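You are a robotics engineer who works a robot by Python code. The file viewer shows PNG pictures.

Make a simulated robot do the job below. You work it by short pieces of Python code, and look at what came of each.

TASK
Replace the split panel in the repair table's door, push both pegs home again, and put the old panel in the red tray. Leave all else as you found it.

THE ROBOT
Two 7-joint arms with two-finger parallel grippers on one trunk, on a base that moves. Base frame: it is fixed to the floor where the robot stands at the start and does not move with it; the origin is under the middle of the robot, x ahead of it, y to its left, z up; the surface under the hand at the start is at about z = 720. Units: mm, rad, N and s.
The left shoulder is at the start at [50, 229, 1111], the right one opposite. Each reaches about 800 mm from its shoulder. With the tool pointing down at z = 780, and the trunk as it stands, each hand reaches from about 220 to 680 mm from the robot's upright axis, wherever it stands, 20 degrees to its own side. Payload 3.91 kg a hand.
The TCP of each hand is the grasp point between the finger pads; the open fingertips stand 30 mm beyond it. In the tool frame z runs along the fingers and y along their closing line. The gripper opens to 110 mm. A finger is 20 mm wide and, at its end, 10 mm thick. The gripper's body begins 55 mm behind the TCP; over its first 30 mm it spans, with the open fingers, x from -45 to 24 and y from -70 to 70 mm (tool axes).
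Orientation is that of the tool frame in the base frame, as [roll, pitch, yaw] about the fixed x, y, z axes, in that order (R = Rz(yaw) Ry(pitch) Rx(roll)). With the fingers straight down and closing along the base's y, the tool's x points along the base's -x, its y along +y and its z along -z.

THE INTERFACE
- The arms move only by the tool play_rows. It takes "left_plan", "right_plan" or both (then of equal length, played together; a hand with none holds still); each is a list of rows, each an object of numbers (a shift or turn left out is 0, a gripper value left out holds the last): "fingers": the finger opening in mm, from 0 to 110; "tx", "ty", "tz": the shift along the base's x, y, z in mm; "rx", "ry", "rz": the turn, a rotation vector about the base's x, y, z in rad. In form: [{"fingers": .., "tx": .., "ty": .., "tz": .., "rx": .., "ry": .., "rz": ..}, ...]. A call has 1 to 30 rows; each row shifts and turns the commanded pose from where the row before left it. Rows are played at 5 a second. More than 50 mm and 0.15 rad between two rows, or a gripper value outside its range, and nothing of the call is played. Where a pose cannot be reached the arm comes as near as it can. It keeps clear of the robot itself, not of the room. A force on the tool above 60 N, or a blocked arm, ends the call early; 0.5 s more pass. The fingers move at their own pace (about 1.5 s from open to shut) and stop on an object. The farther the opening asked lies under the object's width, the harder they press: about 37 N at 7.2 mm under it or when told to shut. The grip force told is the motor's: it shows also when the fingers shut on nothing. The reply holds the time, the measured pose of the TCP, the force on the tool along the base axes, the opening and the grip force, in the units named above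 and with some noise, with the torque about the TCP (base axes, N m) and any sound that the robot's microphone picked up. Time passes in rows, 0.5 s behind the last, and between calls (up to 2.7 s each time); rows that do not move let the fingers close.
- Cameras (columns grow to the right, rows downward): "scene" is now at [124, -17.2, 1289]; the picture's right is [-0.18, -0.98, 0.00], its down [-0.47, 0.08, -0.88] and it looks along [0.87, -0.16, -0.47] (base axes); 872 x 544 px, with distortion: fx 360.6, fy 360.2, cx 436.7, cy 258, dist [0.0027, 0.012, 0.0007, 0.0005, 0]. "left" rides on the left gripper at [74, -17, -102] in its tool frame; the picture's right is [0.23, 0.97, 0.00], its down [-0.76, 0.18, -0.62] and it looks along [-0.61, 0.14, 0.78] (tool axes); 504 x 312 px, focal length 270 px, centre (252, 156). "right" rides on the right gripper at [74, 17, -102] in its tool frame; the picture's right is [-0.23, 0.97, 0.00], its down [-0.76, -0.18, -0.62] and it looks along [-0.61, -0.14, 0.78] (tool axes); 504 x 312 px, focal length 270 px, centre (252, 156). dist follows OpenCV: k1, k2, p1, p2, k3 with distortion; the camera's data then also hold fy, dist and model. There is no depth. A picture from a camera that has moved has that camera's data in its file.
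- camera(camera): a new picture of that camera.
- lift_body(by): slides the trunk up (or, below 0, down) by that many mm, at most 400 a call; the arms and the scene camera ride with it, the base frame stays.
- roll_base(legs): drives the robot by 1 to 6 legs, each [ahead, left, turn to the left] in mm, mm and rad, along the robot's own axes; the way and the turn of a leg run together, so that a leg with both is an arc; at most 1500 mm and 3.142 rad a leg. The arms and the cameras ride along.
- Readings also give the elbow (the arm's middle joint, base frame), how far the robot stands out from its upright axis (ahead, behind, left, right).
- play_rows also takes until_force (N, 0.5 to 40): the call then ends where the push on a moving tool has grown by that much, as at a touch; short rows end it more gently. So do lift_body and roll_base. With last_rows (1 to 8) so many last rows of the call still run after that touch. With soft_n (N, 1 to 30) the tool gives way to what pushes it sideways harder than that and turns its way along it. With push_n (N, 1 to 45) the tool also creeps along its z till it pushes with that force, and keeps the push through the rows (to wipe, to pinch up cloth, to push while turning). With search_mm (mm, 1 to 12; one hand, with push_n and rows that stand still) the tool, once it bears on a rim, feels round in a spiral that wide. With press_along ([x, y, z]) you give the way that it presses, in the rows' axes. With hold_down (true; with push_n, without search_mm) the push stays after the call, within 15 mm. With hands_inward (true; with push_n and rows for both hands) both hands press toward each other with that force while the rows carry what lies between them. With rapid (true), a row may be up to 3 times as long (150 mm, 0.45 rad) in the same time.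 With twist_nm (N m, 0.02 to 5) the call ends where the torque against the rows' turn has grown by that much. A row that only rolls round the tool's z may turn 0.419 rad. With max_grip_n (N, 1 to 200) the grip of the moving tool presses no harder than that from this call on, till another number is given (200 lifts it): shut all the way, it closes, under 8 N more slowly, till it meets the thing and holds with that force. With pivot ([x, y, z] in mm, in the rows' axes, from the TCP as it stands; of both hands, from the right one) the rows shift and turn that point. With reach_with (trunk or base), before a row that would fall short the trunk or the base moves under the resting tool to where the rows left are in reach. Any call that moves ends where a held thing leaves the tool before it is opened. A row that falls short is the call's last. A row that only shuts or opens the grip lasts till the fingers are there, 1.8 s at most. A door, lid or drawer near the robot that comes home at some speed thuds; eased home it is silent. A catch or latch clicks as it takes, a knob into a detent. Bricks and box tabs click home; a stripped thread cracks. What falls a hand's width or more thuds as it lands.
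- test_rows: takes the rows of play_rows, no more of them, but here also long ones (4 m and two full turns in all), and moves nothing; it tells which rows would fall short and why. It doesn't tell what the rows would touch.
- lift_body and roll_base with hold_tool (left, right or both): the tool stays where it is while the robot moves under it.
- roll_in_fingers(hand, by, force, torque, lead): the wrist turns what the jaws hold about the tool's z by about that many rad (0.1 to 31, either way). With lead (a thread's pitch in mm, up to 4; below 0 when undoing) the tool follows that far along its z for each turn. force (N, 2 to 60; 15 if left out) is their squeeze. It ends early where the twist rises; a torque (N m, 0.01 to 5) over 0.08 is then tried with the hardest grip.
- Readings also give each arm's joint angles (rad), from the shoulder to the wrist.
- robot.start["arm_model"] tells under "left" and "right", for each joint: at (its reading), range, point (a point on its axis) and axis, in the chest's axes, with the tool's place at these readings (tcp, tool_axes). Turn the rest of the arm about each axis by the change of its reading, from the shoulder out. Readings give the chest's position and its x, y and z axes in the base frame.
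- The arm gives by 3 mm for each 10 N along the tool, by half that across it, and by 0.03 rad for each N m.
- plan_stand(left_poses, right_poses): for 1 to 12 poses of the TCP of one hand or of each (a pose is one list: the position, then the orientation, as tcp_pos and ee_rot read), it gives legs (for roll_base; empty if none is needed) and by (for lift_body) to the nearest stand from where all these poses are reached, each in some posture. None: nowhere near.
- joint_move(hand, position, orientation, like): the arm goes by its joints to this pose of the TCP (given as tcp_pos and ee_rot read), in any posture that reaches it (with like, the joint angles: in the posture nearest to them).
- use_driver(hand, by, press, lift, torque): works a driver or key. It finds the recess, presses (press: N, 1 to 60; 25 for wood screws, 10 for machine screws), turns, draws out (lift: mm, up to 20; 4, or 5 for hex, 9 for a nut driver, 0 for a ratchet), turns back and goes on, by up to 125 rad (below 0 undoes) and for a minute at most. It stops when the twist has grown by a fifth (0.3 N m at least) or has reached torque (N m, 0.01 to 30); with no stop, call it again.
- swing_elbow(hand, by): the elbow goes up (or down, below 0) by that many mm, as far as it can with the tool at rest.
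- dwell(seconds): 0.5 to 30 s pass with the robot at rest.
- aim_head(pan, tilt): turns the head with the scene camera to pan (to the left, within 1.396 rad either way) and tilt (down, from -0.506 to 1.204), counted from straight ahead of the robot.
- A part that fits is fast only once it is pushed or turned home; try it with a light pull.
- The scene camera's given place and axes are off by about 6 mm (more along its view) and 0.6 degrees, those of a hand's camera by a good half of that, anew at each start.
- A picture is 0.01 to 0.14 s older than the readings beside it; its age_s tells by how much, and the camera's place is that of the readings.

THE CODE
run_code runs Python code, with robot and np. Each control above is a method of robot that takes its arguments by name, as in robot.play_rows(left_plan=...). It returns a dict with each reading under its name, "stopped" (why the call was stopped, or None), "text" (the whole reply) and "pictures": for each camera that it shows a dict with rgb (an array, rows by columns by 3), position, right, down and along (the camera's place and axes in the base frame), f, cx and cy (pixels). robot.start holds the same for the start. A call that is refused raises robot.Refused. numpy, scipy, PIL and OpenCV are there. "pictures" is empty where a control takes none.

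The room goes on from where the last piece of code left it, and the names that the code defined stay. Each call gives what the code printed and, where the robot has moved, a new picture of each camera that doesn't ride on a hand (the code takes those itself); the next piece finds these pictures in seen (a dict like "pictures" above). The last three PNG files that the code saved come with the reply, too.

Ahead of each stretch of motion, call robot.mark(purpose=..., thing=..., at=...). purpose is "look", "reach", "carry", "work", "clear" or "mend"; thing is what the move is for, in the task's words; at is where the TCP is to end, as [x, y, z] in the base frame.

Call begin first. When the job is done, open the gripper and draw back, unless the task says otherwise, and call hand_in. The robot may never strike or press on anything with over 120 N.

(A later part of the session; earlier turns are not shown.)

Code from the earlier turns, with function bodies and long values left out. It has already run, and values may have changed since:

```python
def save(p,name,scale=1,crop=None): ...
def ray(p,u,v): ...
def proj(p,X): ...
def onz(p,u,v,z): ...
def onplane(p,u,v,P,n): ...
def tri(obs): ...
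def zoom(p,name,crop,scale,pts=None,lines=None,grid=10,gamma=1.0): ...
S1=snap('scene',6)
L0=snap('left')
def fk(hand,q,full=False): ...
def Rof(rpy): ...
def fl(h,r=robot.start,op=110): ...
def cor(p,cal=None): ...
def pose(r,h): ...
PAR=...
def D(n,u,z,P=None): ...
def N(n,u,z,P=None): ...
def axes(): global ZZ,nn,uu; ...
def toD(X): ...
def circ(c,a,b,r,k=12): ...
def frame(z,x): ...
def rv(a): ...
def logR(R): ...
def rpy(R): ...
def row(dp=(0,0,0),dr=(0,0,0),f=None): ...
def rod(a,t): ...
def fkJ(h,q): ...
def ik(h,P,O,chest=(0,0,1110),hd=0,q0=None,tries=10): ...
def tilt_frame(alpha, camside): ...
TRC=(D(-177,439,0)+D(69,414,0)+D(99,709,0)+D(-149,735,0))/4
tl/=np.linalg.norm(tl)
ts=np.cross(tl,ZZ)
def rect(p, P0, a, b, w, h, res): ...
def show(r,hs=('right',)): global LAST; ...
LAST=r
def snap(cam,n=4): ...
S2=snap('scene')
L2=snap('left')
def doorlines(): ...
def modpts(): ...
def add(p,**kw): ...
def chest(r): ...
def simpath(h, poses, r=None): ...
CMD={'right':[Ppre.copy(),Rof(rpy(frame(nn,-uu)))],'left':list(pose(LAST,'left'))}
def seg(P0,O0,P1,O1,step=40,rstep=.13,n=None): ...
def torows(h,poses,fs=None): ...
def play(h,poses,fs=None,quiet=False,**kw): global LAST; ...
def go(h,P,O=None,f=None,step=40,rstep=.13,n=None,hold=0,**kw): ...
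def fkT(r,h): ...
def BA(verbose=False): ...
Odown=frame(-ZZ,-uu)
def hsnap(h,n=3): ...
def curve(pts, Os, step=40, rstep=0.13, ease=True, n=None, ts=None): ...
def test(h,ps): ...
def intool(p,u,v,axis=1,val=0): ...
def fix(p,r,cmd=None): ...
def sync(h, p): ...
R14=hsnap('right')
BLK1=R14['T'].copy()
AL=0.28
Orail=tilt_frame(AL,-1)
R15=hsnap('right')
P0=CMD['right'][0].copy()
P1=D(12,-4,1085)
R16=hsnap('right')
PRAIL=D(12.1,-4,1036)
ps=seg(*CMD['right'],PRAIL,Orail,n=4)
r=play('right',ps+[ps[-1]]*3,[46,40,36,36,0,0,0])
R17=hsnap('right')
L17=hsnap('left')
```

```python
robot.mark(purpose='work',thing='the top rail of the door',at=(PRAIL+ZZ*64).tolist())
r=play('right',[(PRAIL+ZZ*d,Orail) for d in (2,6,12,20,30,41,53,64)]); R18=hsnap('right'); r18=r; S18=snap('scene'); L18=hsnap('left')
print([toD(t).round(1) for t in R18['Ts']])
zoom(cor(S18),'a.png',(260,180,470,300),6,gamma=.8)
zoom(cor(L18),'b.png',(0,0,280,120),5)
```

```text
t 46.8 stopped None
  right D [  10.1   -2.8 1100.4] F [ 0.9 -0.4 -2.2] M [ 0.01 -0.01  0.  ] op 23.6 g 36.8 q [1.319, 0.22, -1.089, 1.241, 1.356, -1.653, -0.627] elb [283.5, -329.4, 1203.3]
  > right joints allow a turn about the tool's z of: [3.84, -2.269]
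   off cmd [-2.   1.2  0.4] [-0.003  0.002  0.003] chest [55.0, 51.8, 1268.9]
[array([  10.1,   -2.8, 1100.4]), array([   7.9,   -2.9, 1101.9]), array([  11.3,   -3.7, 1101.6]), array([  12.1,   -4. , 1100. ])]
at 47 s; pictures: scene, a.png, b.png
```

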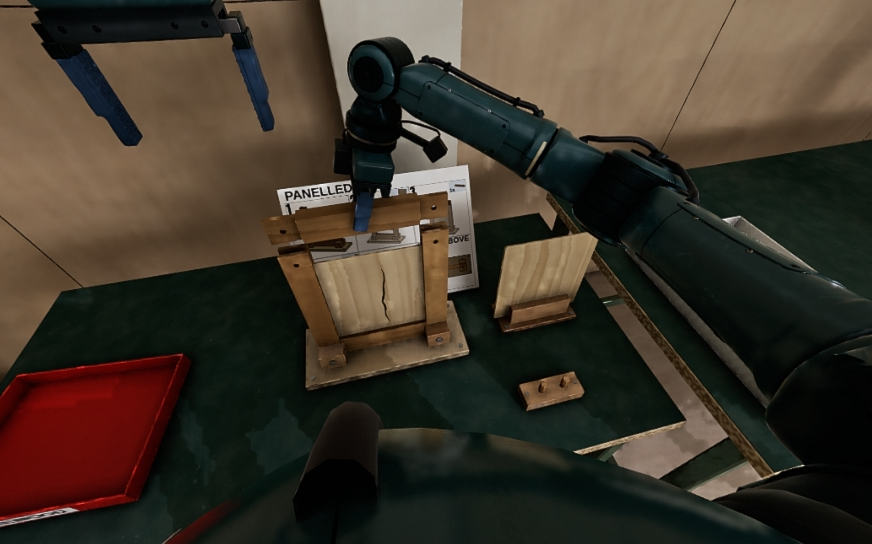

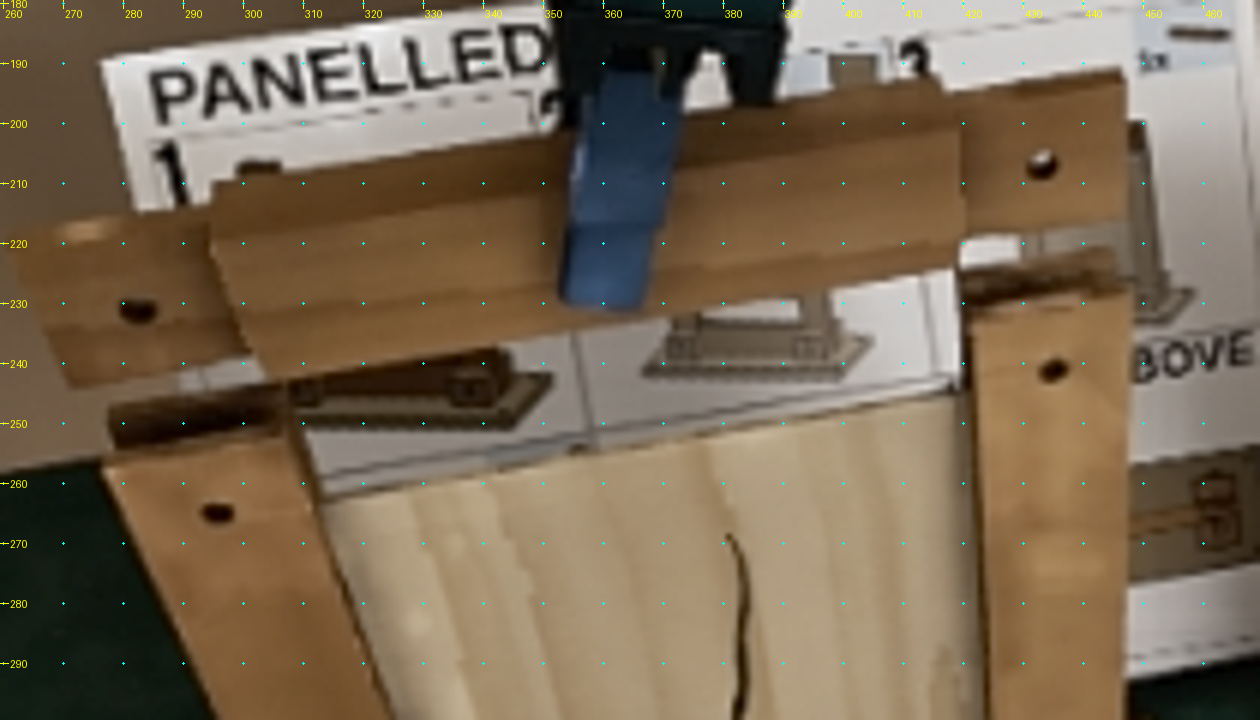

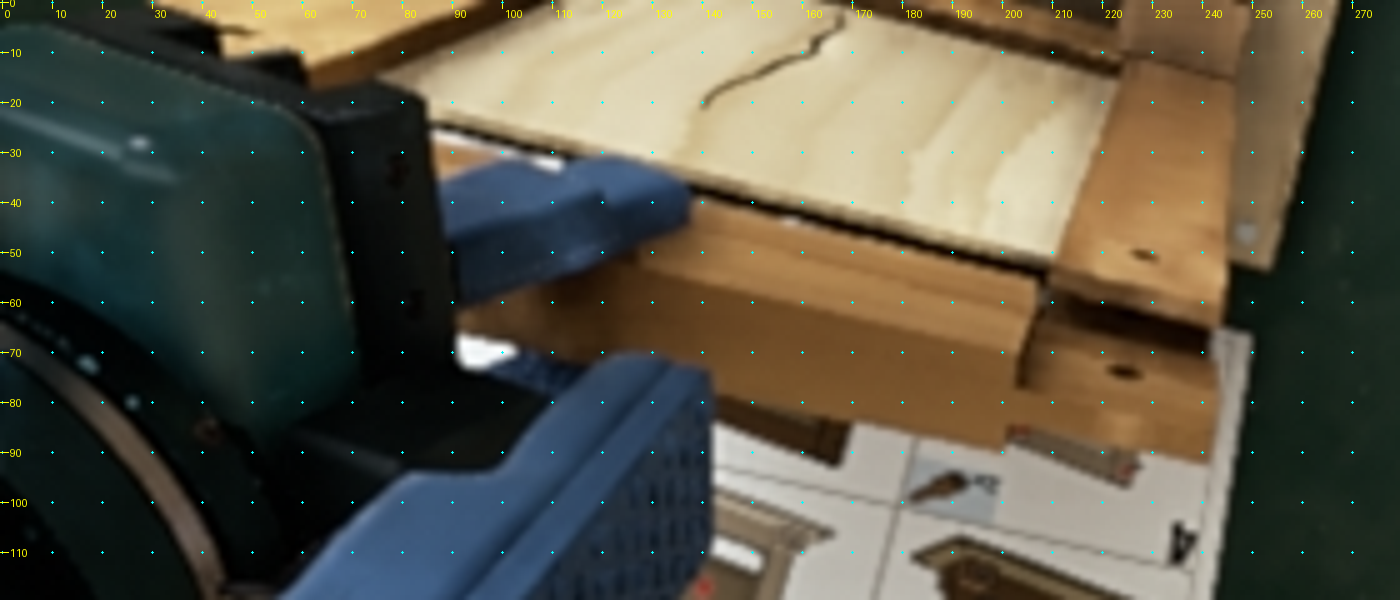

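```python
P0=CMD['right'][0].copy(); P1=D(-140,-34,778)
ps=curve([P0,D(-150,-12,1125),D(-165,-34,1090),D(-140,-34,920),P1],[Orail,Orail],step=42)
print([toD(P).round().tolist() for P,O in ps])
robot.mark(purpose='carry',thing='the top rail of the door',at=D(-140,-34,763).tolist())
if test('right',ps):
    r=play('right',ps)
    R19=hsnap('right'); print([toD(t).round(1) for t in R19['Ts']])
    r=play('right',[(P1-ZZ*d,Orail) for d in (4,7,10,12,13.5,15,16.5,18,19.5,21,22.5,24)],until_force=3.5)
    R20=hsnap('right'); r20=r; print([toD(t).round(1) for t in R20['Ts']])
    S20=snap('scene'); L20=hsnap('left')
    zoom(cor(L20),'a.png',(0,0,280,100),6)
    zoom(cor(S20),'b.png',(260,210,470,300),7,gamma=.8)
    zoom(cor(R20),'c.png',(100,0,400,215),3,gamma=.8,grid=20)
```

```text
[[-2.0, -5.0, 1102.0], [-31.0, -7.0, 1105.0], [-72.0, -11.0, 1106.0], [-110.0, -17.0, 1095.0], [-135.0, -23.0, 1064.0], [-144.0, -28.0, 1024.0], [-147.0, -31.0, 983.0], [-146.0, -32.0, 943.0], [-144.0, -33.0, 902.0], [-142.0, -34.0, 861.0], [-141.0, -34.0, 820.0], [-140.0, -34.0, 791.0], [-140.0, -34.0, 778.0]]
13 rows: every row is in reach
t 49.9 stopped None
  right D [-140.6  -33.   777.8] F [-0.4 -0.4 -1.9] M [ 0.03 -0.01  0.02] op 23.6 g 36.1 q [0.688, 0.417, -1.358, 1.464, 0.939, -1.084, -0.555] elb [159.7, -345.5, 1045.7]
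  > right joints allow a turn about the tool's z of: [4.014, -2.618]
   off cmd [-0.6  1.  -0.2] [-0.003  0.002  0.003] chest [54.9, 52.5, 1269.1]
[array([-140.6,  -33. ,  777.8]), array([-141.8,  -33. ,  777.5]), array([-140.4,  -33.9,  776.3]), array([-140.,  -34.,  778.])]
t 52.2 stopped stopped in row 9 (right hand): the force on the tool changed by as much as was asked; the commanded pose now lies on the row's line, as far along as the tool got
  right D [-139.5  -32.6  762.9] F [-0.6  0.2 -0.5] M [-0.05  0.   -0.03] op 23.6 g 36.7 q [0.674, 0.396, -1.361, 1.41, 0.935, -1.051, -0.579] elb [162.8, -339.1, 1043.5]
  > right joints allow a turn about the tool's z of: [4.189, -2.618]
  > stopped in row 9 (right hand): the force on the tool changed by as much as was asked; the commanded pose now lies on the row's line, as far along as the tool got
   off cmd [0.5 1.4 8.9] [-0.001  0.002  0.003] chest [54.8, 52.6, 1269.1]
[array([-139.5,  -32.6,  762.9]), array([-141.2,  -33.1,  763.1]), array([-139.1,  -32.8,  762.5]), array([-139.5,  -32.6,  762.9])]
at 52 s; pictures: scene, a.png, b.png, c.png
```

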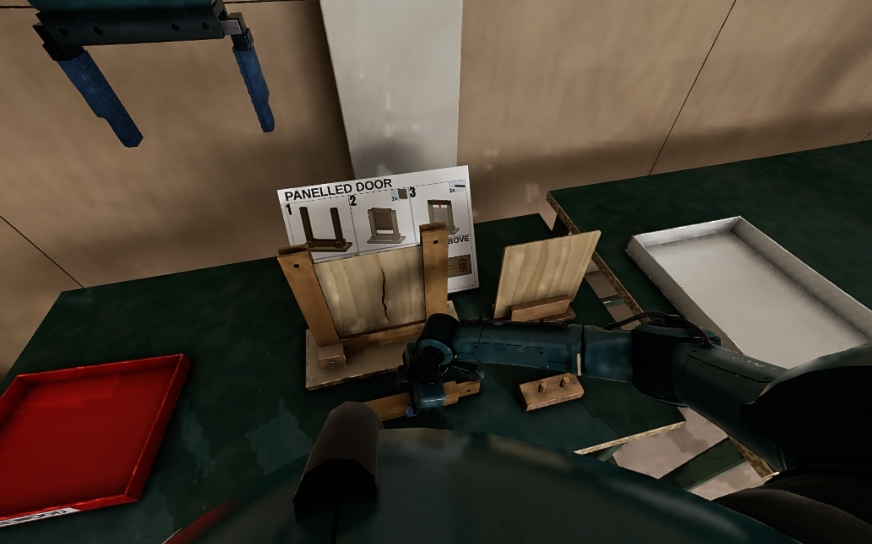

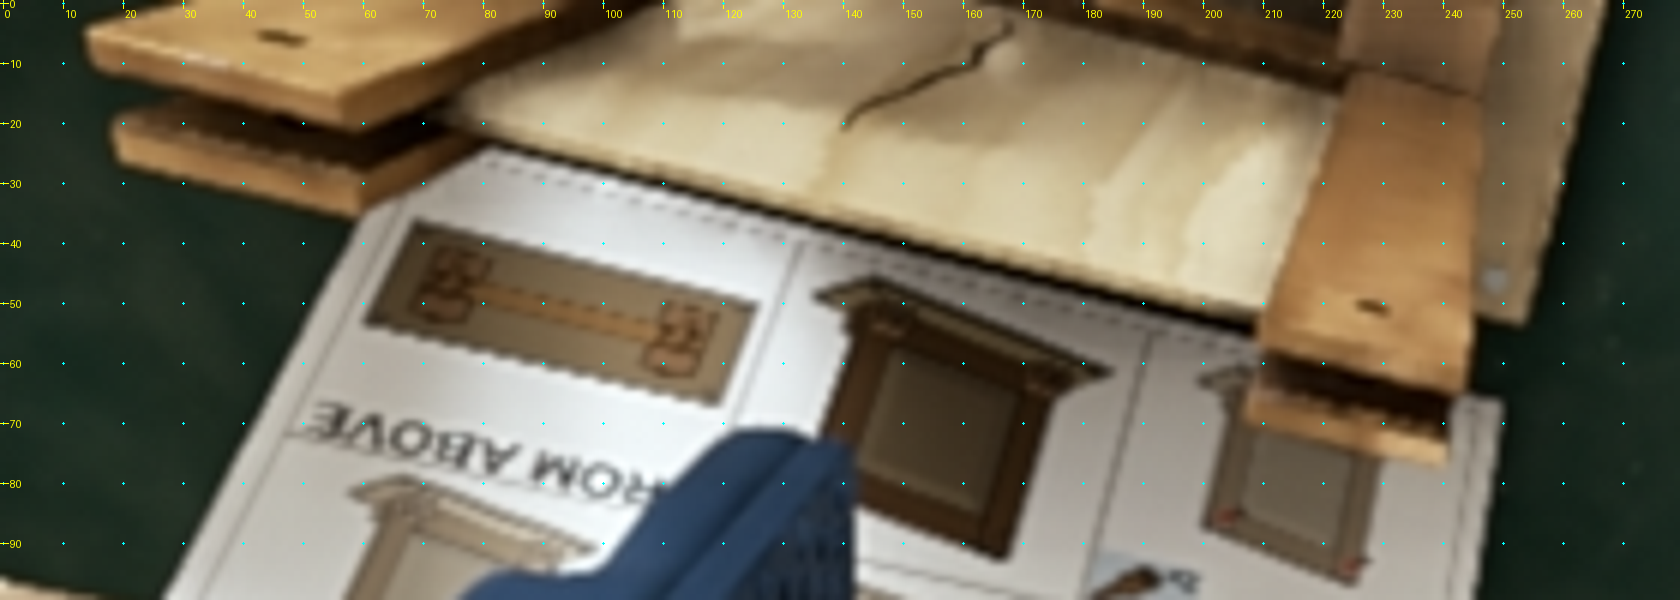

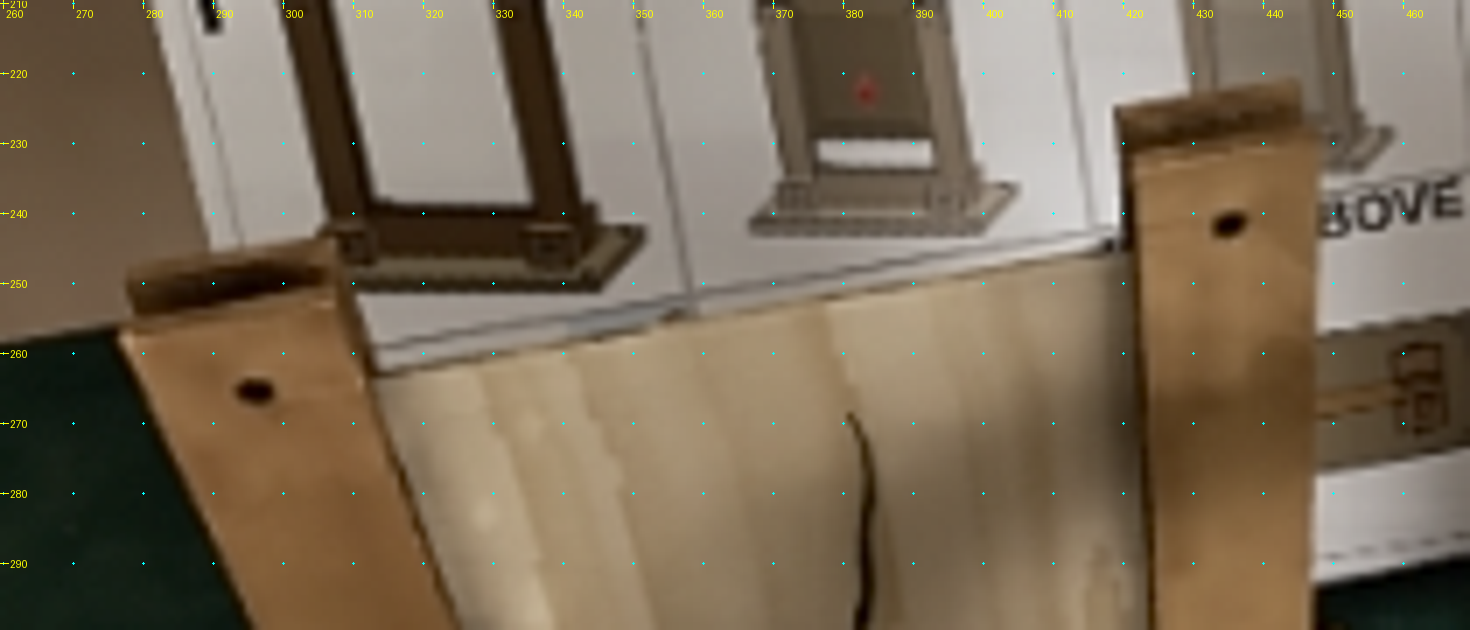

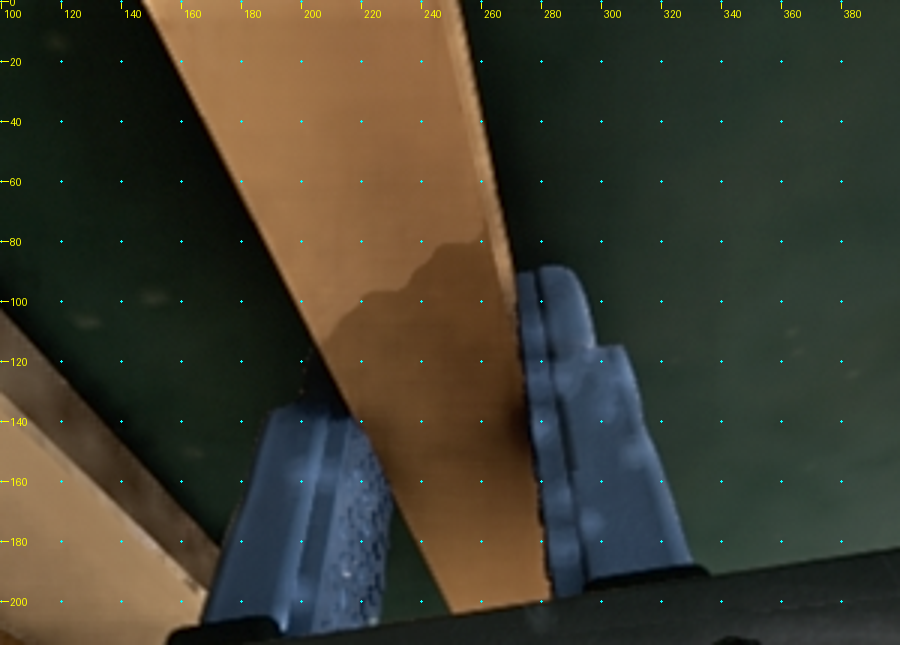

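```python
RAILT=R20['T'].copy(); CMD['right']=[RAILT.copy(),Orail]
P0=RAILT.copy()
robot.mark(purpose='clear',thing='the top rail of the door',at=(P0+ZZ*50).tolist())
r=play('right',[(P0,Orail),(P0+ZZ*10,Orail),(P0+ZZ*30,Orail),(P0+ZZ*55,Orail)],44)
R21=hsnap('right'); r21=r
zoom(cor(R21),'a.png',(150,0,350,215),4,gamma=.8)
print(toD(N(0,0,0)))
P0=CMD['right'][0].copy(); P1=D(12,-354,1010)
ps=curve([P0,P0+ZZ*130,D(-190,-320,1060),D(0,-354,1080),P1],[Orail,Orail],step=45)
print([toD(P).round().tolist() for P,O in ps])
robot.mark(purpose='reach',thing='the new panel',at=P1.tolist())
if test('right',ps):
    r=play('right',ps,34); R22=hsnap('right'); r22=r; print([toD(t).round(1) for t in R22['Ts']]); S22=snap('scene')
    def nplines(t0=0,t1=6):
        P=PAR; L=[]
        for n in (t0,t1): L+=[(N(n,P['pw'],P['pzt']),N(n,-P['pw'],P['pzt'])),(N(n,P['pw'],P['pzt']),N(n,P['pw'],P['pzb']))]
        return L
    zoom(cor(R22),'b.png',(190,0,330,200),7,gamma=.8,pts=modpts())
    zoom(cor(S22),'c.png',(350,350,600,440),5,gamma=.8)
```

```text
t 53.9 stopped None
  right D [-138.6  -31.9  817.3] F [ 0.1  0.6 -0.4] M [ 0.01 -0.03 -0.02] op 43.6 g 0.1 q [0.728, 0.454, -1.326, 1.585, 0.958, -1.176, -0.503] elb [164.7, -357.9, 1057.7]
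  > right joints allow a turn about the tool's z of: [4.014, -2.793]
   off cmd [ 1.8  1.  -0.7] [0.001 0.002 0.002] chest [54.8, 52.5, 1269.1]
[   8.476 -350.331    0.   ]
[[-141.0, -34.0, 834.0], [-142.0, -43.0, 860.0], [-144.0, -67.0, 895.0], [-144.0, -95.0, 924.0], [-143.0, -127.0, 950.0], [-138.0, -162.0, 975.0], [-131.0, -196.0, 995.0], [-119.0, -230.0, 1014.0], [-102.0, -266.0, 1030.0], [-79.0, -297.0, 1041.0], [-50.0, -326.0, 1046.0], [-15.0, -347.0, 1040.0], [7.0, -353.0, 1023.0], [12.0, -354.0, 1010.0]]
14 rows: every row is in reach
t 57.2 stopped None
  right D [  14.4 -353.  1008. ] F [-0.2  0.   0.1] M [-0.04 -0.   -0.01] op 33.5 g 0.1 q [1.094, 0.873, -1.0, 1.166, 1.494, -1.569, -1.356] elb [127.5, -458.3, 1181.9]
  > right joints allow a turn about the tool's z of: [4.363, -1.571]
   off cmd [ 2.4  1.  -2. ] [-0.002  0.003  0.004] chest [54.9, 53.4, 1269.4]
[array([  14.4, -353. , 1008. ]), array([  12.1, -353.5, 1008.3]), array([  13.6, -352.9, 1008. ]), array([  12., -354., 1010.])]
at 57 s; pictures: scene, a.png, b.png, c.png
```

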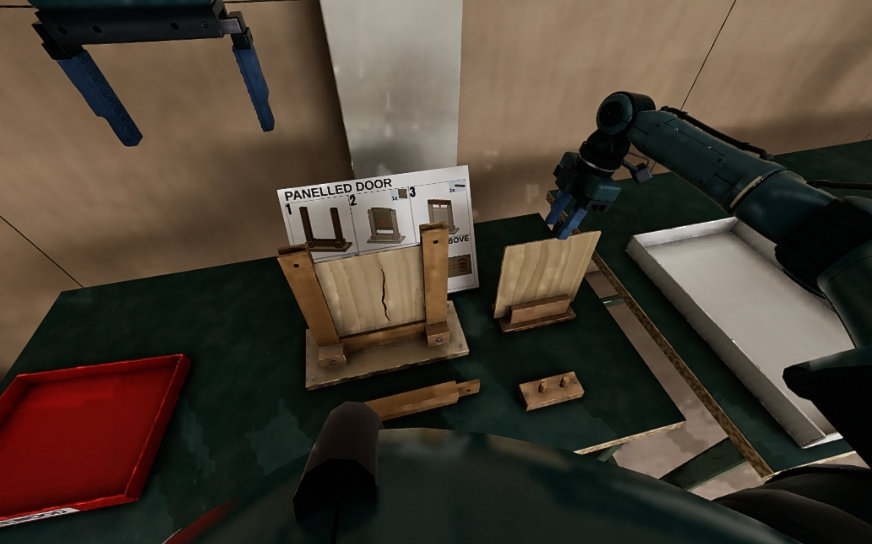

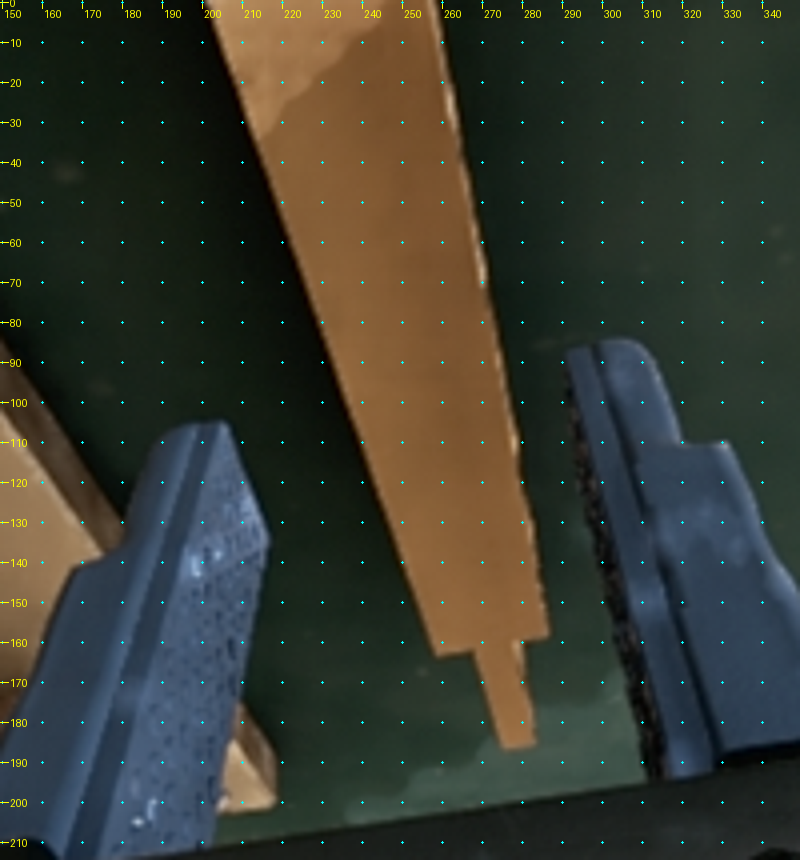

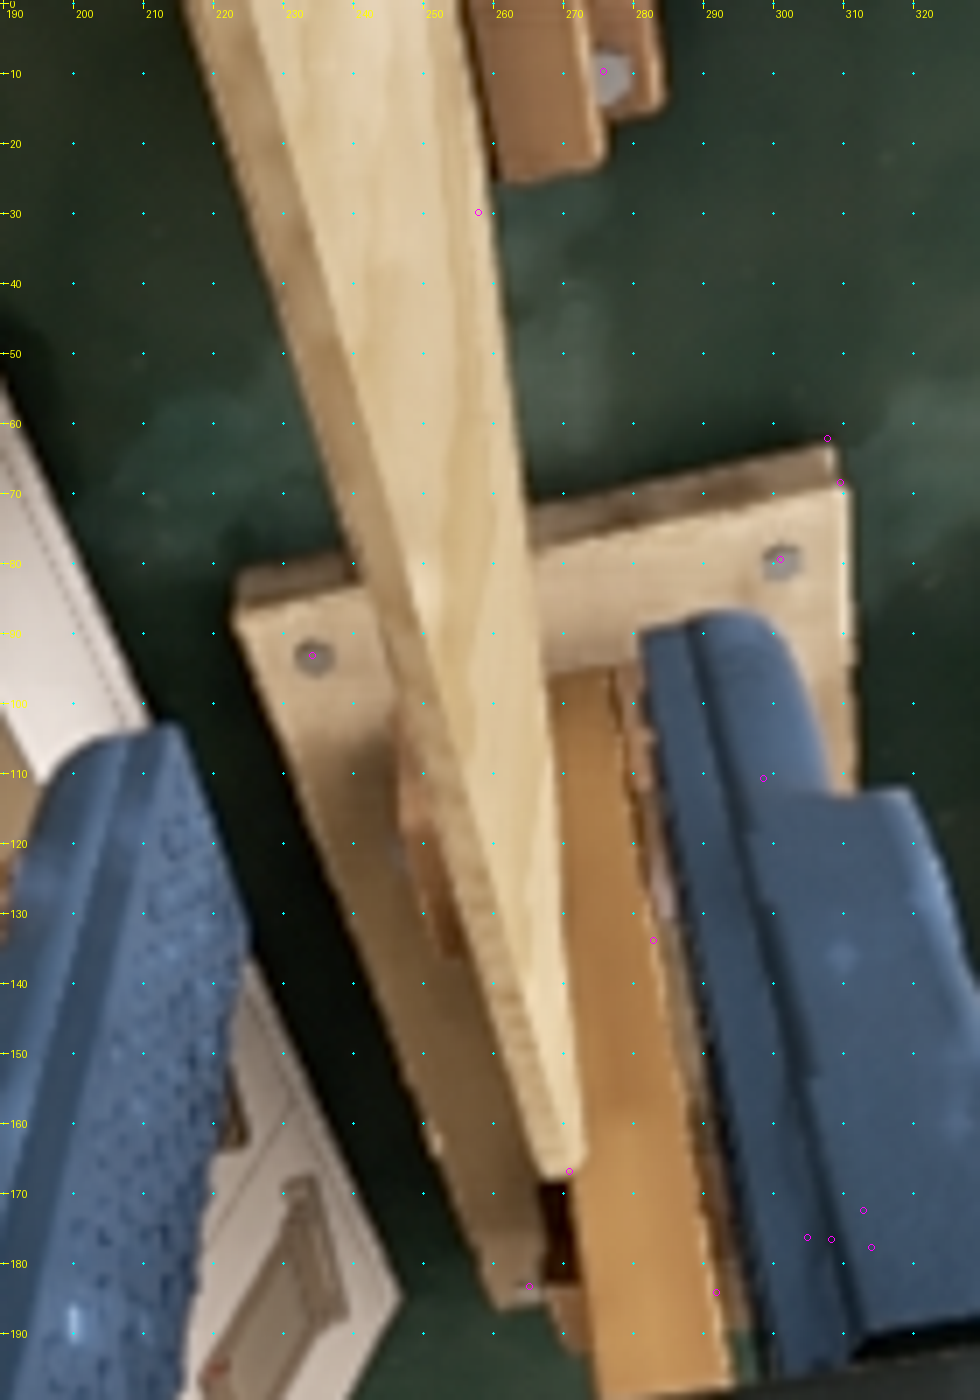

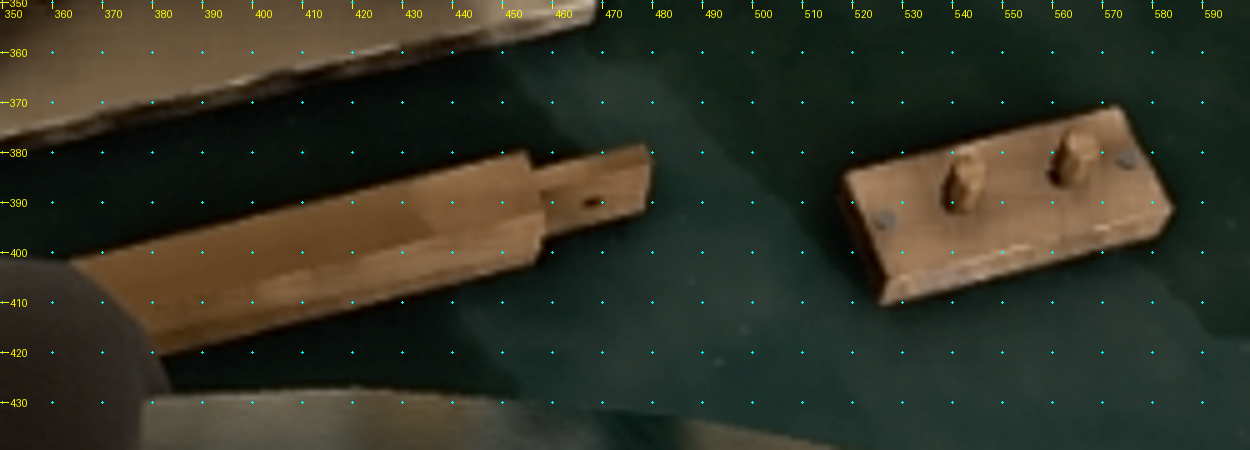

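```python
for p,u,v in ((S20,313,263.5),(S20,420,245.5)): print(toD(onplane(cor(p),u,v,D(14,0,0),nn)))
for p,u,v in ((L20,80,22),(L20,208,52.5)): print(toD(onz(cor(p),u,v,1002)))
Oold=tilt_frame(-AL,1); c,hd=chest(LAST); Rb=rv([0,0,hd])
PpreL=D(12,8,1085)
solL=ik('left',PpreL,Oold,c,hd,[1.3,.25,-1.15,1.2,1.35,-1.6,-.6]); print(solL)
q0=np.array(LAST['left_joint angles']); B=np.array([nn,uu,ZZ])
for t in np.linspace(0,1,11):
    p,o,J,pp=fkJ('left',q0+(solL[1]-q0)*t); print(round(t,2),toD(Rb@p+c).round(),(B@Rb@o[:,2]).round(2),(B@Rb@o[:,0]).round(2),toD(Rb@pp[3]+c).round())
# the other wrist branch, by rows
O2=tilt_frame(-AL,-1); CMD['left']=list(pose(LAST,'left')); P0,O0=CMD['left']
def trayR(th): return rv(-ts*th)@np.array([ZZ,-ts,-tl]).T@B
pa=seg(P0,O0,PpreL,O2)+seg(PpreL,O2,D(12,4,1005),O2)+seg(D(12,4,1005),O2,D(12,4,1280),O2)+seg(D(12,4,1280),O2,TRC-tl*90+[0,0,830],trayR(.45)@O2)
for o in simpath('left',pa)[::3]: print(o)
```

```text
[ 14.     90.705 998.967]
[ 14.    -88.849 998.122]
[  14.942  -81.584 1002.   ]
[  14.088   85.467 1002.   ]
(0.61, array([ 1.51,  0.23, -1.47,  1.19,  1.65, -1.4 , -0.64]), array([ 485.,  198., 1253.]))
0.0 [ -50.  133. 1290.] [ 0.  0. -1.] [-1.   -0.02 -0.  ] [-217.  354. 1364.]
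0.1 [ -61.   47. 1289.] [-0.12 -0.41 -0.9 ] [-0.98 -0.07  0.16] [-211.  348. 1354.]
0.2 [ -68.  -25. 1322.] [-0.21 -0.75 -0.63] [-0.89 -0.12  0.44] [-205.  342. 1344.]
0.3 [ -52.  -70. 1372.] [-0.17 -0.95 -0.26] [-0.66 -0.08  0.74] [-200.  335. 1333.]
0.4 [  -7.  -86. 1414.] [ 0.02 -1.    0.07] [-0.3   0.06  0.95] [-196.  329. 1322.]
0.5 [  57.  -78. 1423.] [ 0.32 -0.92  0.24] [0.12 0.29 0.95] [-192.  322. 1311.]
0.6 [ 119.  -56. 1388.] [ 0.62 -0.77  0.16] [0.46 0.53 0.71] [-189.  316. 1300.]
0.7 [ 155.  -33. 1313.] [ 0.79 -0.6  -0.12] [0.61 0.73 0.32] [-186.  309. 1288.]
0.8 [ 148.  -15. 1219.] [ 0.73 -0.47 -0.49] [ 0.51  0.86 -0.06] [-184.  302. 1277.]
0.9 [  96.   -3. 1136.] [ 0.45 -0.37 -0.82] [ 0.26  0.93 -0.28] [-182.  296. 1265.]
1.0 [  13.    6. 1086.] [ 0.   -0.28 -0.96] [-0.    0.96 -0.28] [-181.  289. 1253.]
(array([ 1.93,  0.44, -1.48,  1.37, -1.27,  1.86, -2.03]), np.float64(0.0), array([-217.,  350., 1371.]))
(array([ 1.93,  0.39, -1.66,  1.34, -1.17,  1.66, -1.71]), np.float64(0.0), array([-212.,  336., 1372.]))
(array([ 1.87,  0.34, -1.73,  1.3 , -1.14,  1.51, -1.37]), np.float64(0.0), array([-201.,  321., 1355.]))
(array([ 1.78,  0.28, -1.76,  1.25, -1.17,  1.36, -1.03]), np.float64(0.0), array([-190.,  306., 1330.]))
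(array([ 1.69,  0.22, -1.77,  1.19, -1.22,  1.23, -0.68]), np.float64(0.0), array([-182.,  288., 1301.]))
(array([ 1.53,  0.2 , -1.78,  1.14, -1.33,  1.13, -0.7 ]), np.float64(0.0), array([-180.,  279., 1252.]))
(array([ 1.7 ,  0.22, -1.67,  1.18, -1.26,  1.33, -0.66]), np.float64(0.0), array([-183.,  286., 1307.]))
(array([ 1.88,  0.17, -1.59,  1.03, -1.14,  1.54, -0.69]), np.float64(0.0), array([-193.,  269., 1364.]))
(array([ 1.95,  0.35, -1.7 ,  1.32, -1.24,  1.44, -0.48]), np.float64(0.0), array([-210.,  324., 1378.]))
(array([ 1.93,  0.57, -1.86,  1.69, -1.57,  1.31, -0.14]), np.float64(0.0), array([-233.,  388., 1359.]))
(array([ 1.81,  0.73, -1.99,  1.87, -2.  ,  1.32,  0.21]), np.float64(0.0), array([-251.,  429., 1320.]))
(array([ 1.6 ,  0.82, -2.06,  1.87, -2.41,  1.39,  0.5 ]), np.float64(0.0), array([-266.,  451., 1266.]))
(array([ 1.37,  0.81, -2.14,  1.66, -2.69,  1.42,  0.8 ]), np.float64(0.0), array([-271.,  450., 1215.]))
(array([ 1.15,  0.67, -2.23,  1.21, -2.74,  1.36,  1.1 ]), np.float64(0.0), array([-263.,  416., 1156.]))
at 57 s; pictures: none, as the robot has not moved
```

```python
# tray corners from several views
l2=cor(L2); s2=cor(S2); s1=cor(S1); l0=cor(L0)
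TC={}
for k,o in dict(NR=[(s1,171,328.5),(l0,360,65.5),(s2,126,494.5)],FR=[(s1,253,233),(l0,266.5,151.5),(s2,185,353.5),(l2,350.5,73.5)],FL=[(s1,133.5,215.5),(l0,351.5,208.7),(s2,18.5,375),(l2,450,112)],NL=[(s1,18.5,302),(l0,443.5,150)]).items():
    X,e=tri(o); TC[k]=np.mean([onz(p,u,v,754) for p,u,v in o],0); print(k,toD(X).round(1),toD(TC[k]).round(1),np.abs(e).max())
TRC=np.mean(list(TC.values()),0)*[1,1,0]; tl=TC['NL']-TC['NR']+TC['FL']-TC['FR']; TLEN=np.linalg.norm(tl)/2; tl/=np.linalg.norm(tl); ts=np.cross(tl,ZZ)
print(TLEN,(TC['FR']-TC['NR'])@ts,(TC['FL']-TC['NL'])@ts)
AL2=0.4; Oold=tilt_frame(-AL2,-1); POLD=D(12,7,1002); PH=220; PTOP=999
yawT=np.arctan2(tl[1],tl[0])-PAR['psi']
def Rp(yaw,pitch): return rv(ZZ*yaw)@rv(-uu*pitch)     # turn of the panel from its place in the door
def corners(P,R): return [P+R@(D(12,u,z)-POLD) for u,z in ((100,PTOP),(-100,PTOP),(-100,PTOP-PH),(100,PTOP-PH))]
def TR(s,z,t=0): return TRC+tl*(s-TLEN/2)+ts*t+ZZ*z
def toT(X): d=X-TRC; return np.array([d@tl+TLEN/2,d@ts,X[2]])
TH=0.5; Rend=Rp(yawT,np.pi/2-TH)
Pend=TR(TLEN-20,740)-Rend@(D(12,0,PTOP-PH)-POLD)
def carry_old(P0):
    from math import comb
    pts=np.array([P0,D(-60,90,1300),D(-80,380,1200),Pend+ZZ*120,Pend]); out=[]
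    for t in np.linspace(0,1,300):
        P=sum(comb(4,i)*t**i*(1-t)**(4-i)*pts[i] for i in range(5))
        sm=lambda a,b:(lambda x:x*x*(3-2*x)*.5+x*.5)(np.clip((t-a)/(b-a),0,1))
        out.append((P,Rp(yawT*sm(.1,.8),(np.pi/2-TH)*sm(.25,.92))))
    ds=[max(np.linalg.norm(b[0]-a[0])/42,np.linalg.norm(logR(b[1]@a[1].T))/.125) for a,b in zip(out[:-1],out[1:])]; s=np.r_[0,np.cumsum(ds)]
    w=np.r_[.5,.8,np.ones(int(np.ceil(s[-1]))-2),.7,.35]; cs=np.cumsum(w)/w.sum()*s[-1]
    return [out[min(299,int(np.searchsorted(s,c-1e-9)))] for c in cs]
PUP=POLD+ZZ*275
cp=carry_old(PUP)
for P,R in cp: cs=corners(P,R); print(toD(P).round(),toD(cs[2]).round(),toD(cs[3]).round(),toT(cs[2]).round())
def relpose(s,z,phi,op):
    R=Rp(yawT,np.pi/2-phi); return (TR(s,z,-7)+R@(ZZ*31.5+nn*op/2),R@Oold)
rel=[relpose(TLEN-225,745,.7,40),relpose(TLEN-250,748,.8,40)]
full=[(D(12,20,1075),Oold),(POLD,Oold),(PUP,Oold)]+[(P,R@Oold) for P,R in cp]+rel
print(test('left',full))
dense=[];prev=tuple(CMD['left'])
for x in full: dense+=seg(*prev,*x); prev=x
for o in simpath('left',dense)[::-4][::-1]: print(o)
```

```text
NR [-179.4  432.2  760.5] [-177.2  436.8  754. ] 1.3
FR [ 66.5 407.9 757.6] [ 69.  410.2 754. ] 1.2
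FL [102.9 714.5 750.3] [100.1 710.3 754. ] 1.4
NL [-151.6  724.6  761.2] [-148.9  734.4  754. ] 0.0
300.2892942738027 247.57988982464616 250.13816318440573
[   0.   24. 1280.] [   0.  -83. 1057.] [   0.  117. 1057.] [-499.  104. 1057.]
[ -14.   51. 1279.] [ -14.  -56. 1056.] [ -14.  144. 1056.] [-473.   88. 1056.]
[ -27.   89. 1272.] [ -18.  -18. 1049.] [ -35.  181. 1049.] [-436.   80. 1049.]
[ -37.  126. 1262.] [ -17.   21. 1039.] [ -54.  217. 1039.] [-397.   77. 1039.]
[ -44.  161. 1248.] [  -9.   60. 1025.] [ -67.  251. 1025.] [-358.   80. 1025.]
[ -49.  195. 1233.] [   6.  102. 1011.] [ -71.  286. 1011.] [-314.   92. 1011.]
[ -53.  224. 1218.] [ 22. 143. 996.] [-73. 319. 996.] [-272.  103.  996.]
[ -56.  253. 1201.] [ 38. 188. 981.] [-75. 353. 981.] [-225.  115.  981.]
[ -58.  279. 1183.] [ 52. 232. 967.] [-76. 386. 967.] [-180.  125.  967.]
[ -60.  305. 1165.] [ 65. 279. 953.] [-78. 419. 953.] [-132.  132.  953.]
[ -61.  330. 1145.] [ 75. 327. 938.] [-80. 453. 938.] [-83. 138. 938.]
[ -61.  354. 1124.] [ 82. 376. 924.] [-84. 487. 924.] [-34. 140. 924.]
[ -62.  376. 1102.] [ 86. 424. 910.] [-90. 520. 910.] [ 14. 139. 910.]
[ -61.  398. 1079.] [ 87. 470. 896.] [-96. 551. 896.] [ 61. 136. 896.]
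[ -61.  419. 1054.] [ 85. 518. 881.] [-104.  582.  881.] [108. 129. 881.]
[ -60.  440. 1026.] [ 81. 564. 865.] [-113.  612.  865.] [153. 120. 865.]
[-59. 459. 995.] [ 74. 607. 848.] [-123.  639.  848.] [195. 110. 848.]
[-57. 478. 961.] [ 67. 646. 828.] [-132.  666.  828.] [233.  99. 828.]
[-55. 493. 925.] [ 70. 670. 807.] [-129.  690.  807.] [258.  99. 807.]
[-54. 504. 887.] [ 72. 688. 780.] [-127.  708.  780.] [276. 100. 780.]
[-53. 508. 860.] [ 73. 692. 753.] [-126.  712.  753.] [280. 100. 753.]
[-53. 508. 847.] [ 73. 693. 740.] [-126.  712.  740.] [280. 100. 740.]
27 rows: every row is in reach
True
(array([ 1.91,  0.41, -1.65,  1.34, -1.15,  1.65, -1.72]), np.float64(0.0), array([-212.,  342., 1366.]))
(array([ 1.81,  0.37, -1.72,  1.3 , -1.12,  1.43, -1.3 ]), np.float64(0.0), array([-200.,  331., 1336.]))
(array([ 1.67,  0.33, -1.74,  1.27, -1.17,  1.2 , -0.86]), np.float64(0.0), array([-189.,  320., 1296.]))
(array([ 1.55,  0.28, -1.72,  1.22, -1.27,  1.11, -0.74]), np.float64(0.0), array([-184.,  304., 1261.]))
(array([ 1.79,  0.27, -1.59,  1.17, -1.14,  1.38, -0.69]), np.float64(0.0), array([-190.,  300., 1334.]))
(array([ 1.93,  0.39, -1.55,  1.25, -1.04,  1.51, -0.67]), np.float64(0.0), array([-213.,  336., 1374.]))
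(array([ 1.96,  0.78, -1.63,  1.64, -1.13,  1.4 , -0.42]), np.float64(0.0), array([-273.,  441., 1358.]))
(array([ 1.93,  1.16, -1.72,  1.99, -1.58,  1.26, -0.09]), np.float64(0.0), array([-358.,  511., 1317.]))
(array([ 1.73,  1.32, -1.81,  2.12, -2.2 ,  1.25,  0.3 ]), np.float64(0.0), array([-396.,  529., 1280.]))
(array([ 1.43,  1.19, -1.93,  1.91, -2.74,  1.37,  0.74]), np.float64(0.0), array([-360.,  515., 1243.]))
(array([ 1.27,  0.83, -2.3 ,  1.4 , -2.86,  1.28,  1.15]), np.float64(3.4), array([-285.,  456., 1191.]))
(array([ 1.13,  0.78, -2.2 ,  1.29, -2.8 ,  1.01,  1.23]), np.float64(0.0), array([-284.,  441., 1160.]))
at 57 s; pictures: scene
```

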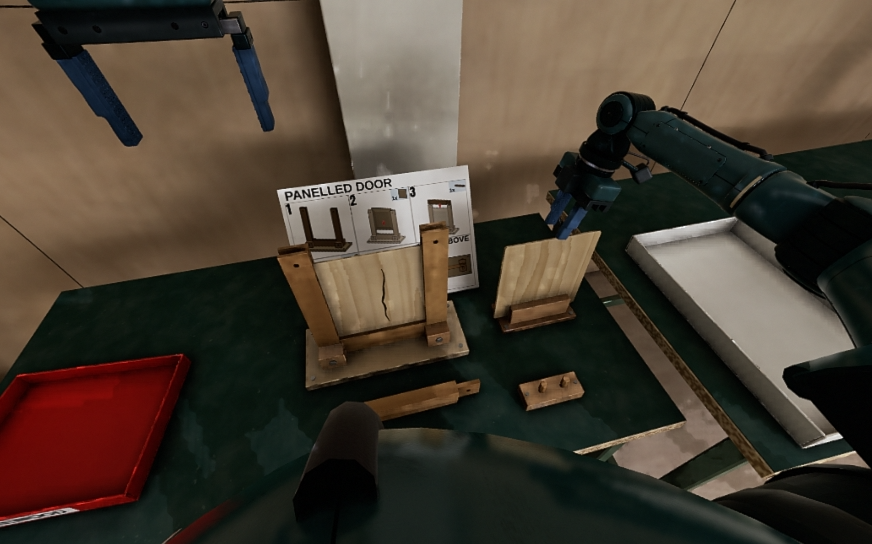

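```python
sync('left',L20)
P0,O0=CMD['left']; P1=D(12,9,1052)
ps=curve([P0,D(-10,60,1220),P1+ZZ*70,P1],[O0,Oold,Oold],ts=[0,.9,1],rstep=.14)
robot.mark(purpose='reach',thing='the split panel',at=POLD.tolist())
if test('left',ps):
    r=play('left',ps,30); L23=hsnap('left'); print([toD(t).round(1) for t in L23['Ts']])
    Ls=doorlines()+[(D(n,89,999),D(n,-89,999)) for n in (10,14)]
    zoom(cor(L23),'a.png',(160,0,340,215),6,gamma=.8,lines=Ls)
```

```text
14 rows: every row is in reach
t 60.5 stopped None
  left D [  11.3    9.  1053.8] F [ 0.1 -0.4  0.5] M [ 0.04 -0.01  0.01] op 30.3 g 0.0 q [1.536, 0.302, -1.653, 1.234, -1.312, 1.161, -0.716] elb [486.5, 212.8, 1257.6]
  > left joints allow a turn about the tool's z of: [2.269, -3.84]
   off cmd [-0.7 -0.   1.8] [0.001 0.001 0.001] chest [54.4, 53.0, 1270.0]
[array([  11.3,    9. , 1053.8]), array([  11.2,    8.7, 1051.3]), array([  11.7,    9.9, 1053.4]), array([  12.,    9., 1052.])]
at 60 s; pictures: scene, a.png
```

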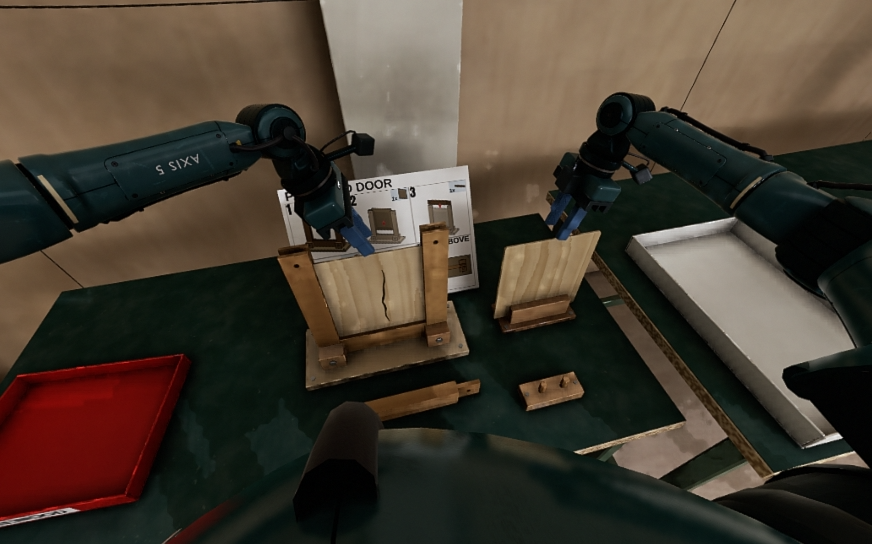

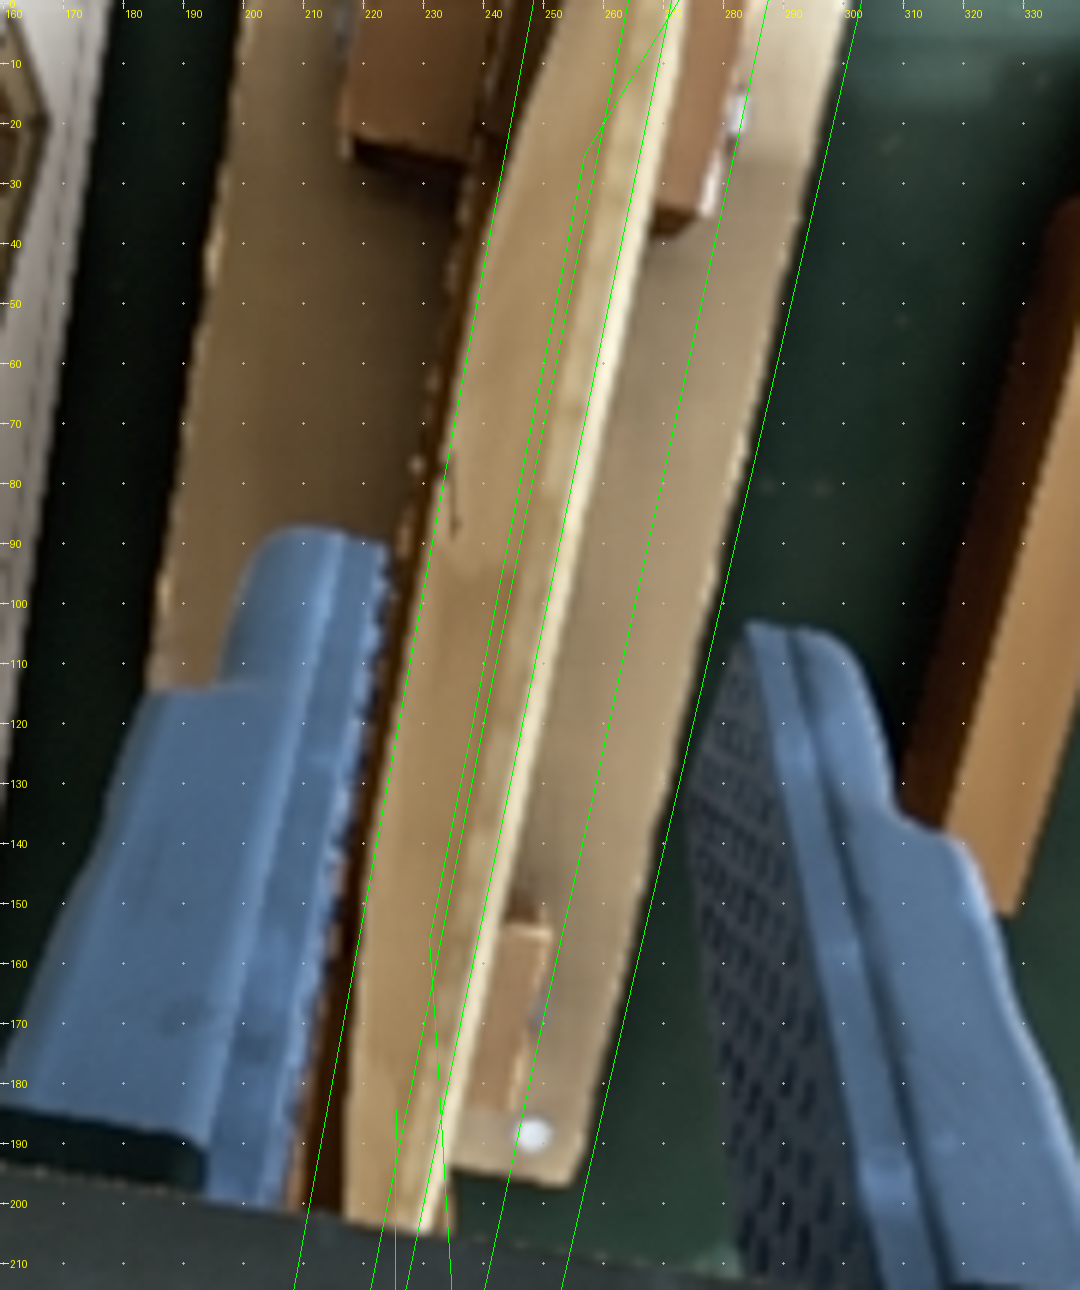

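```python
sync('left',L23)
ps=seg(*CMD['left'],POLD-nn*.3,Oold,n=4)
r=play('left',ps+[ps[-1]]*3,[28,24,20,20,0,0,0]); L24=hsnap('left'); r24=r; S24=snap('scene')
print([toD(t).round(1) for t in L24['Ts']])
zoom(cor(S24),'a.png',(250,130,470,350),5,gamma=.8)
def boxdist(X,lo,hi): return np.linalg.norm(np.maximum(0,np.maximum(np.array(lo)-X,X-np.array(hi))),axis=-1)
def carry_old(P0):
    from math import comb
    pts=np.array([P0,D(-80,120,1315),D(-100,420,1300),Pend+ZZ*120,Pend]); out=[]
    for t in np.linspace(0,1,300):
        P=sum(comb(4,i)*t**i*(1-t)**(4-i)*pts[i] for i in range(5))
        sm=lambda a,b:(lambda x:x*x*(3-2*x)*.5+x*.5)(np.clip((t-a)/(b-a),0,1))
        out.append((P,Rp(yawT*sm(.12,.82),(np.pi/2-TH)*sm(.25,.92))))
    ds=[max(np.linalg.norm(b[0]-a[0])/42,np.linalg.norm(logR(b[1]@a[1].T))/.125) for a,b in zip(out[:-1],out[1:])]; s=np.r_[0,np.cumsum(ds)]
    w=np.r_[.5,.8,np.ones(int(np.ceil(s[-1]))-2),.7,.35]; cs=np.cumsum(w)/w.sum()*s[-1]
    return [out[min(299,int(np.searchsorted(s,c-1e-9)))] for c in cs]
cp=carry_old(PUP); dd=[]
for P,R in cp:
    G=np.array([toD(P+R@(D(12,u,z)-POLD)) for u in np.linspace(-100,100,21) for z in np.linspace(PTOP-PH,PTOP,8)])
    dd.append(round(min(boxdist(G,(0,90,720),(24,135,1037)).min(),boxdist(G,(0,-135,720),(24,-90,1037)).min())))
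print(dd)
```

```text
t 62.9 stopped None
  left D [  12.8    6.9 1003.2] F [-0.3  0.2  0.4] M [ 0.   -0.01  0.01] op 11.9 g 36.9 q [1.45, 0.276, -1.681, 1.185, -1.353, 1.093, -0.754] elb [486.2, 208.7, 1233.4]
  > left_mean force: [0.18, 0.5, -0.23]
  > right_mean force: [-0.25, 0.01, 0.21]
  > left joints allow a turn about the tool's z of: [2.269, -3.84]
   off cmd [ 1.1 -0.1  1.2] [ 0.003  0.001 -0.001] chest [54.3, 53.0, 1270.0]
[array([  12.8,    6.9, 1003.2]), array([  12.7,    6.9, 1002.1]), array([  11.7,    7.8, 1002.5]), array([  11.7,    7. , 1002. ])]
[22, 30, 42, 48, 44, 24, 9, 50, 92, 131, 167, 199, 222, 238, 256, 278, 302, 326, 346, 356, 364, 366, 367]
at 63 s; pictures: scene, a.png
```

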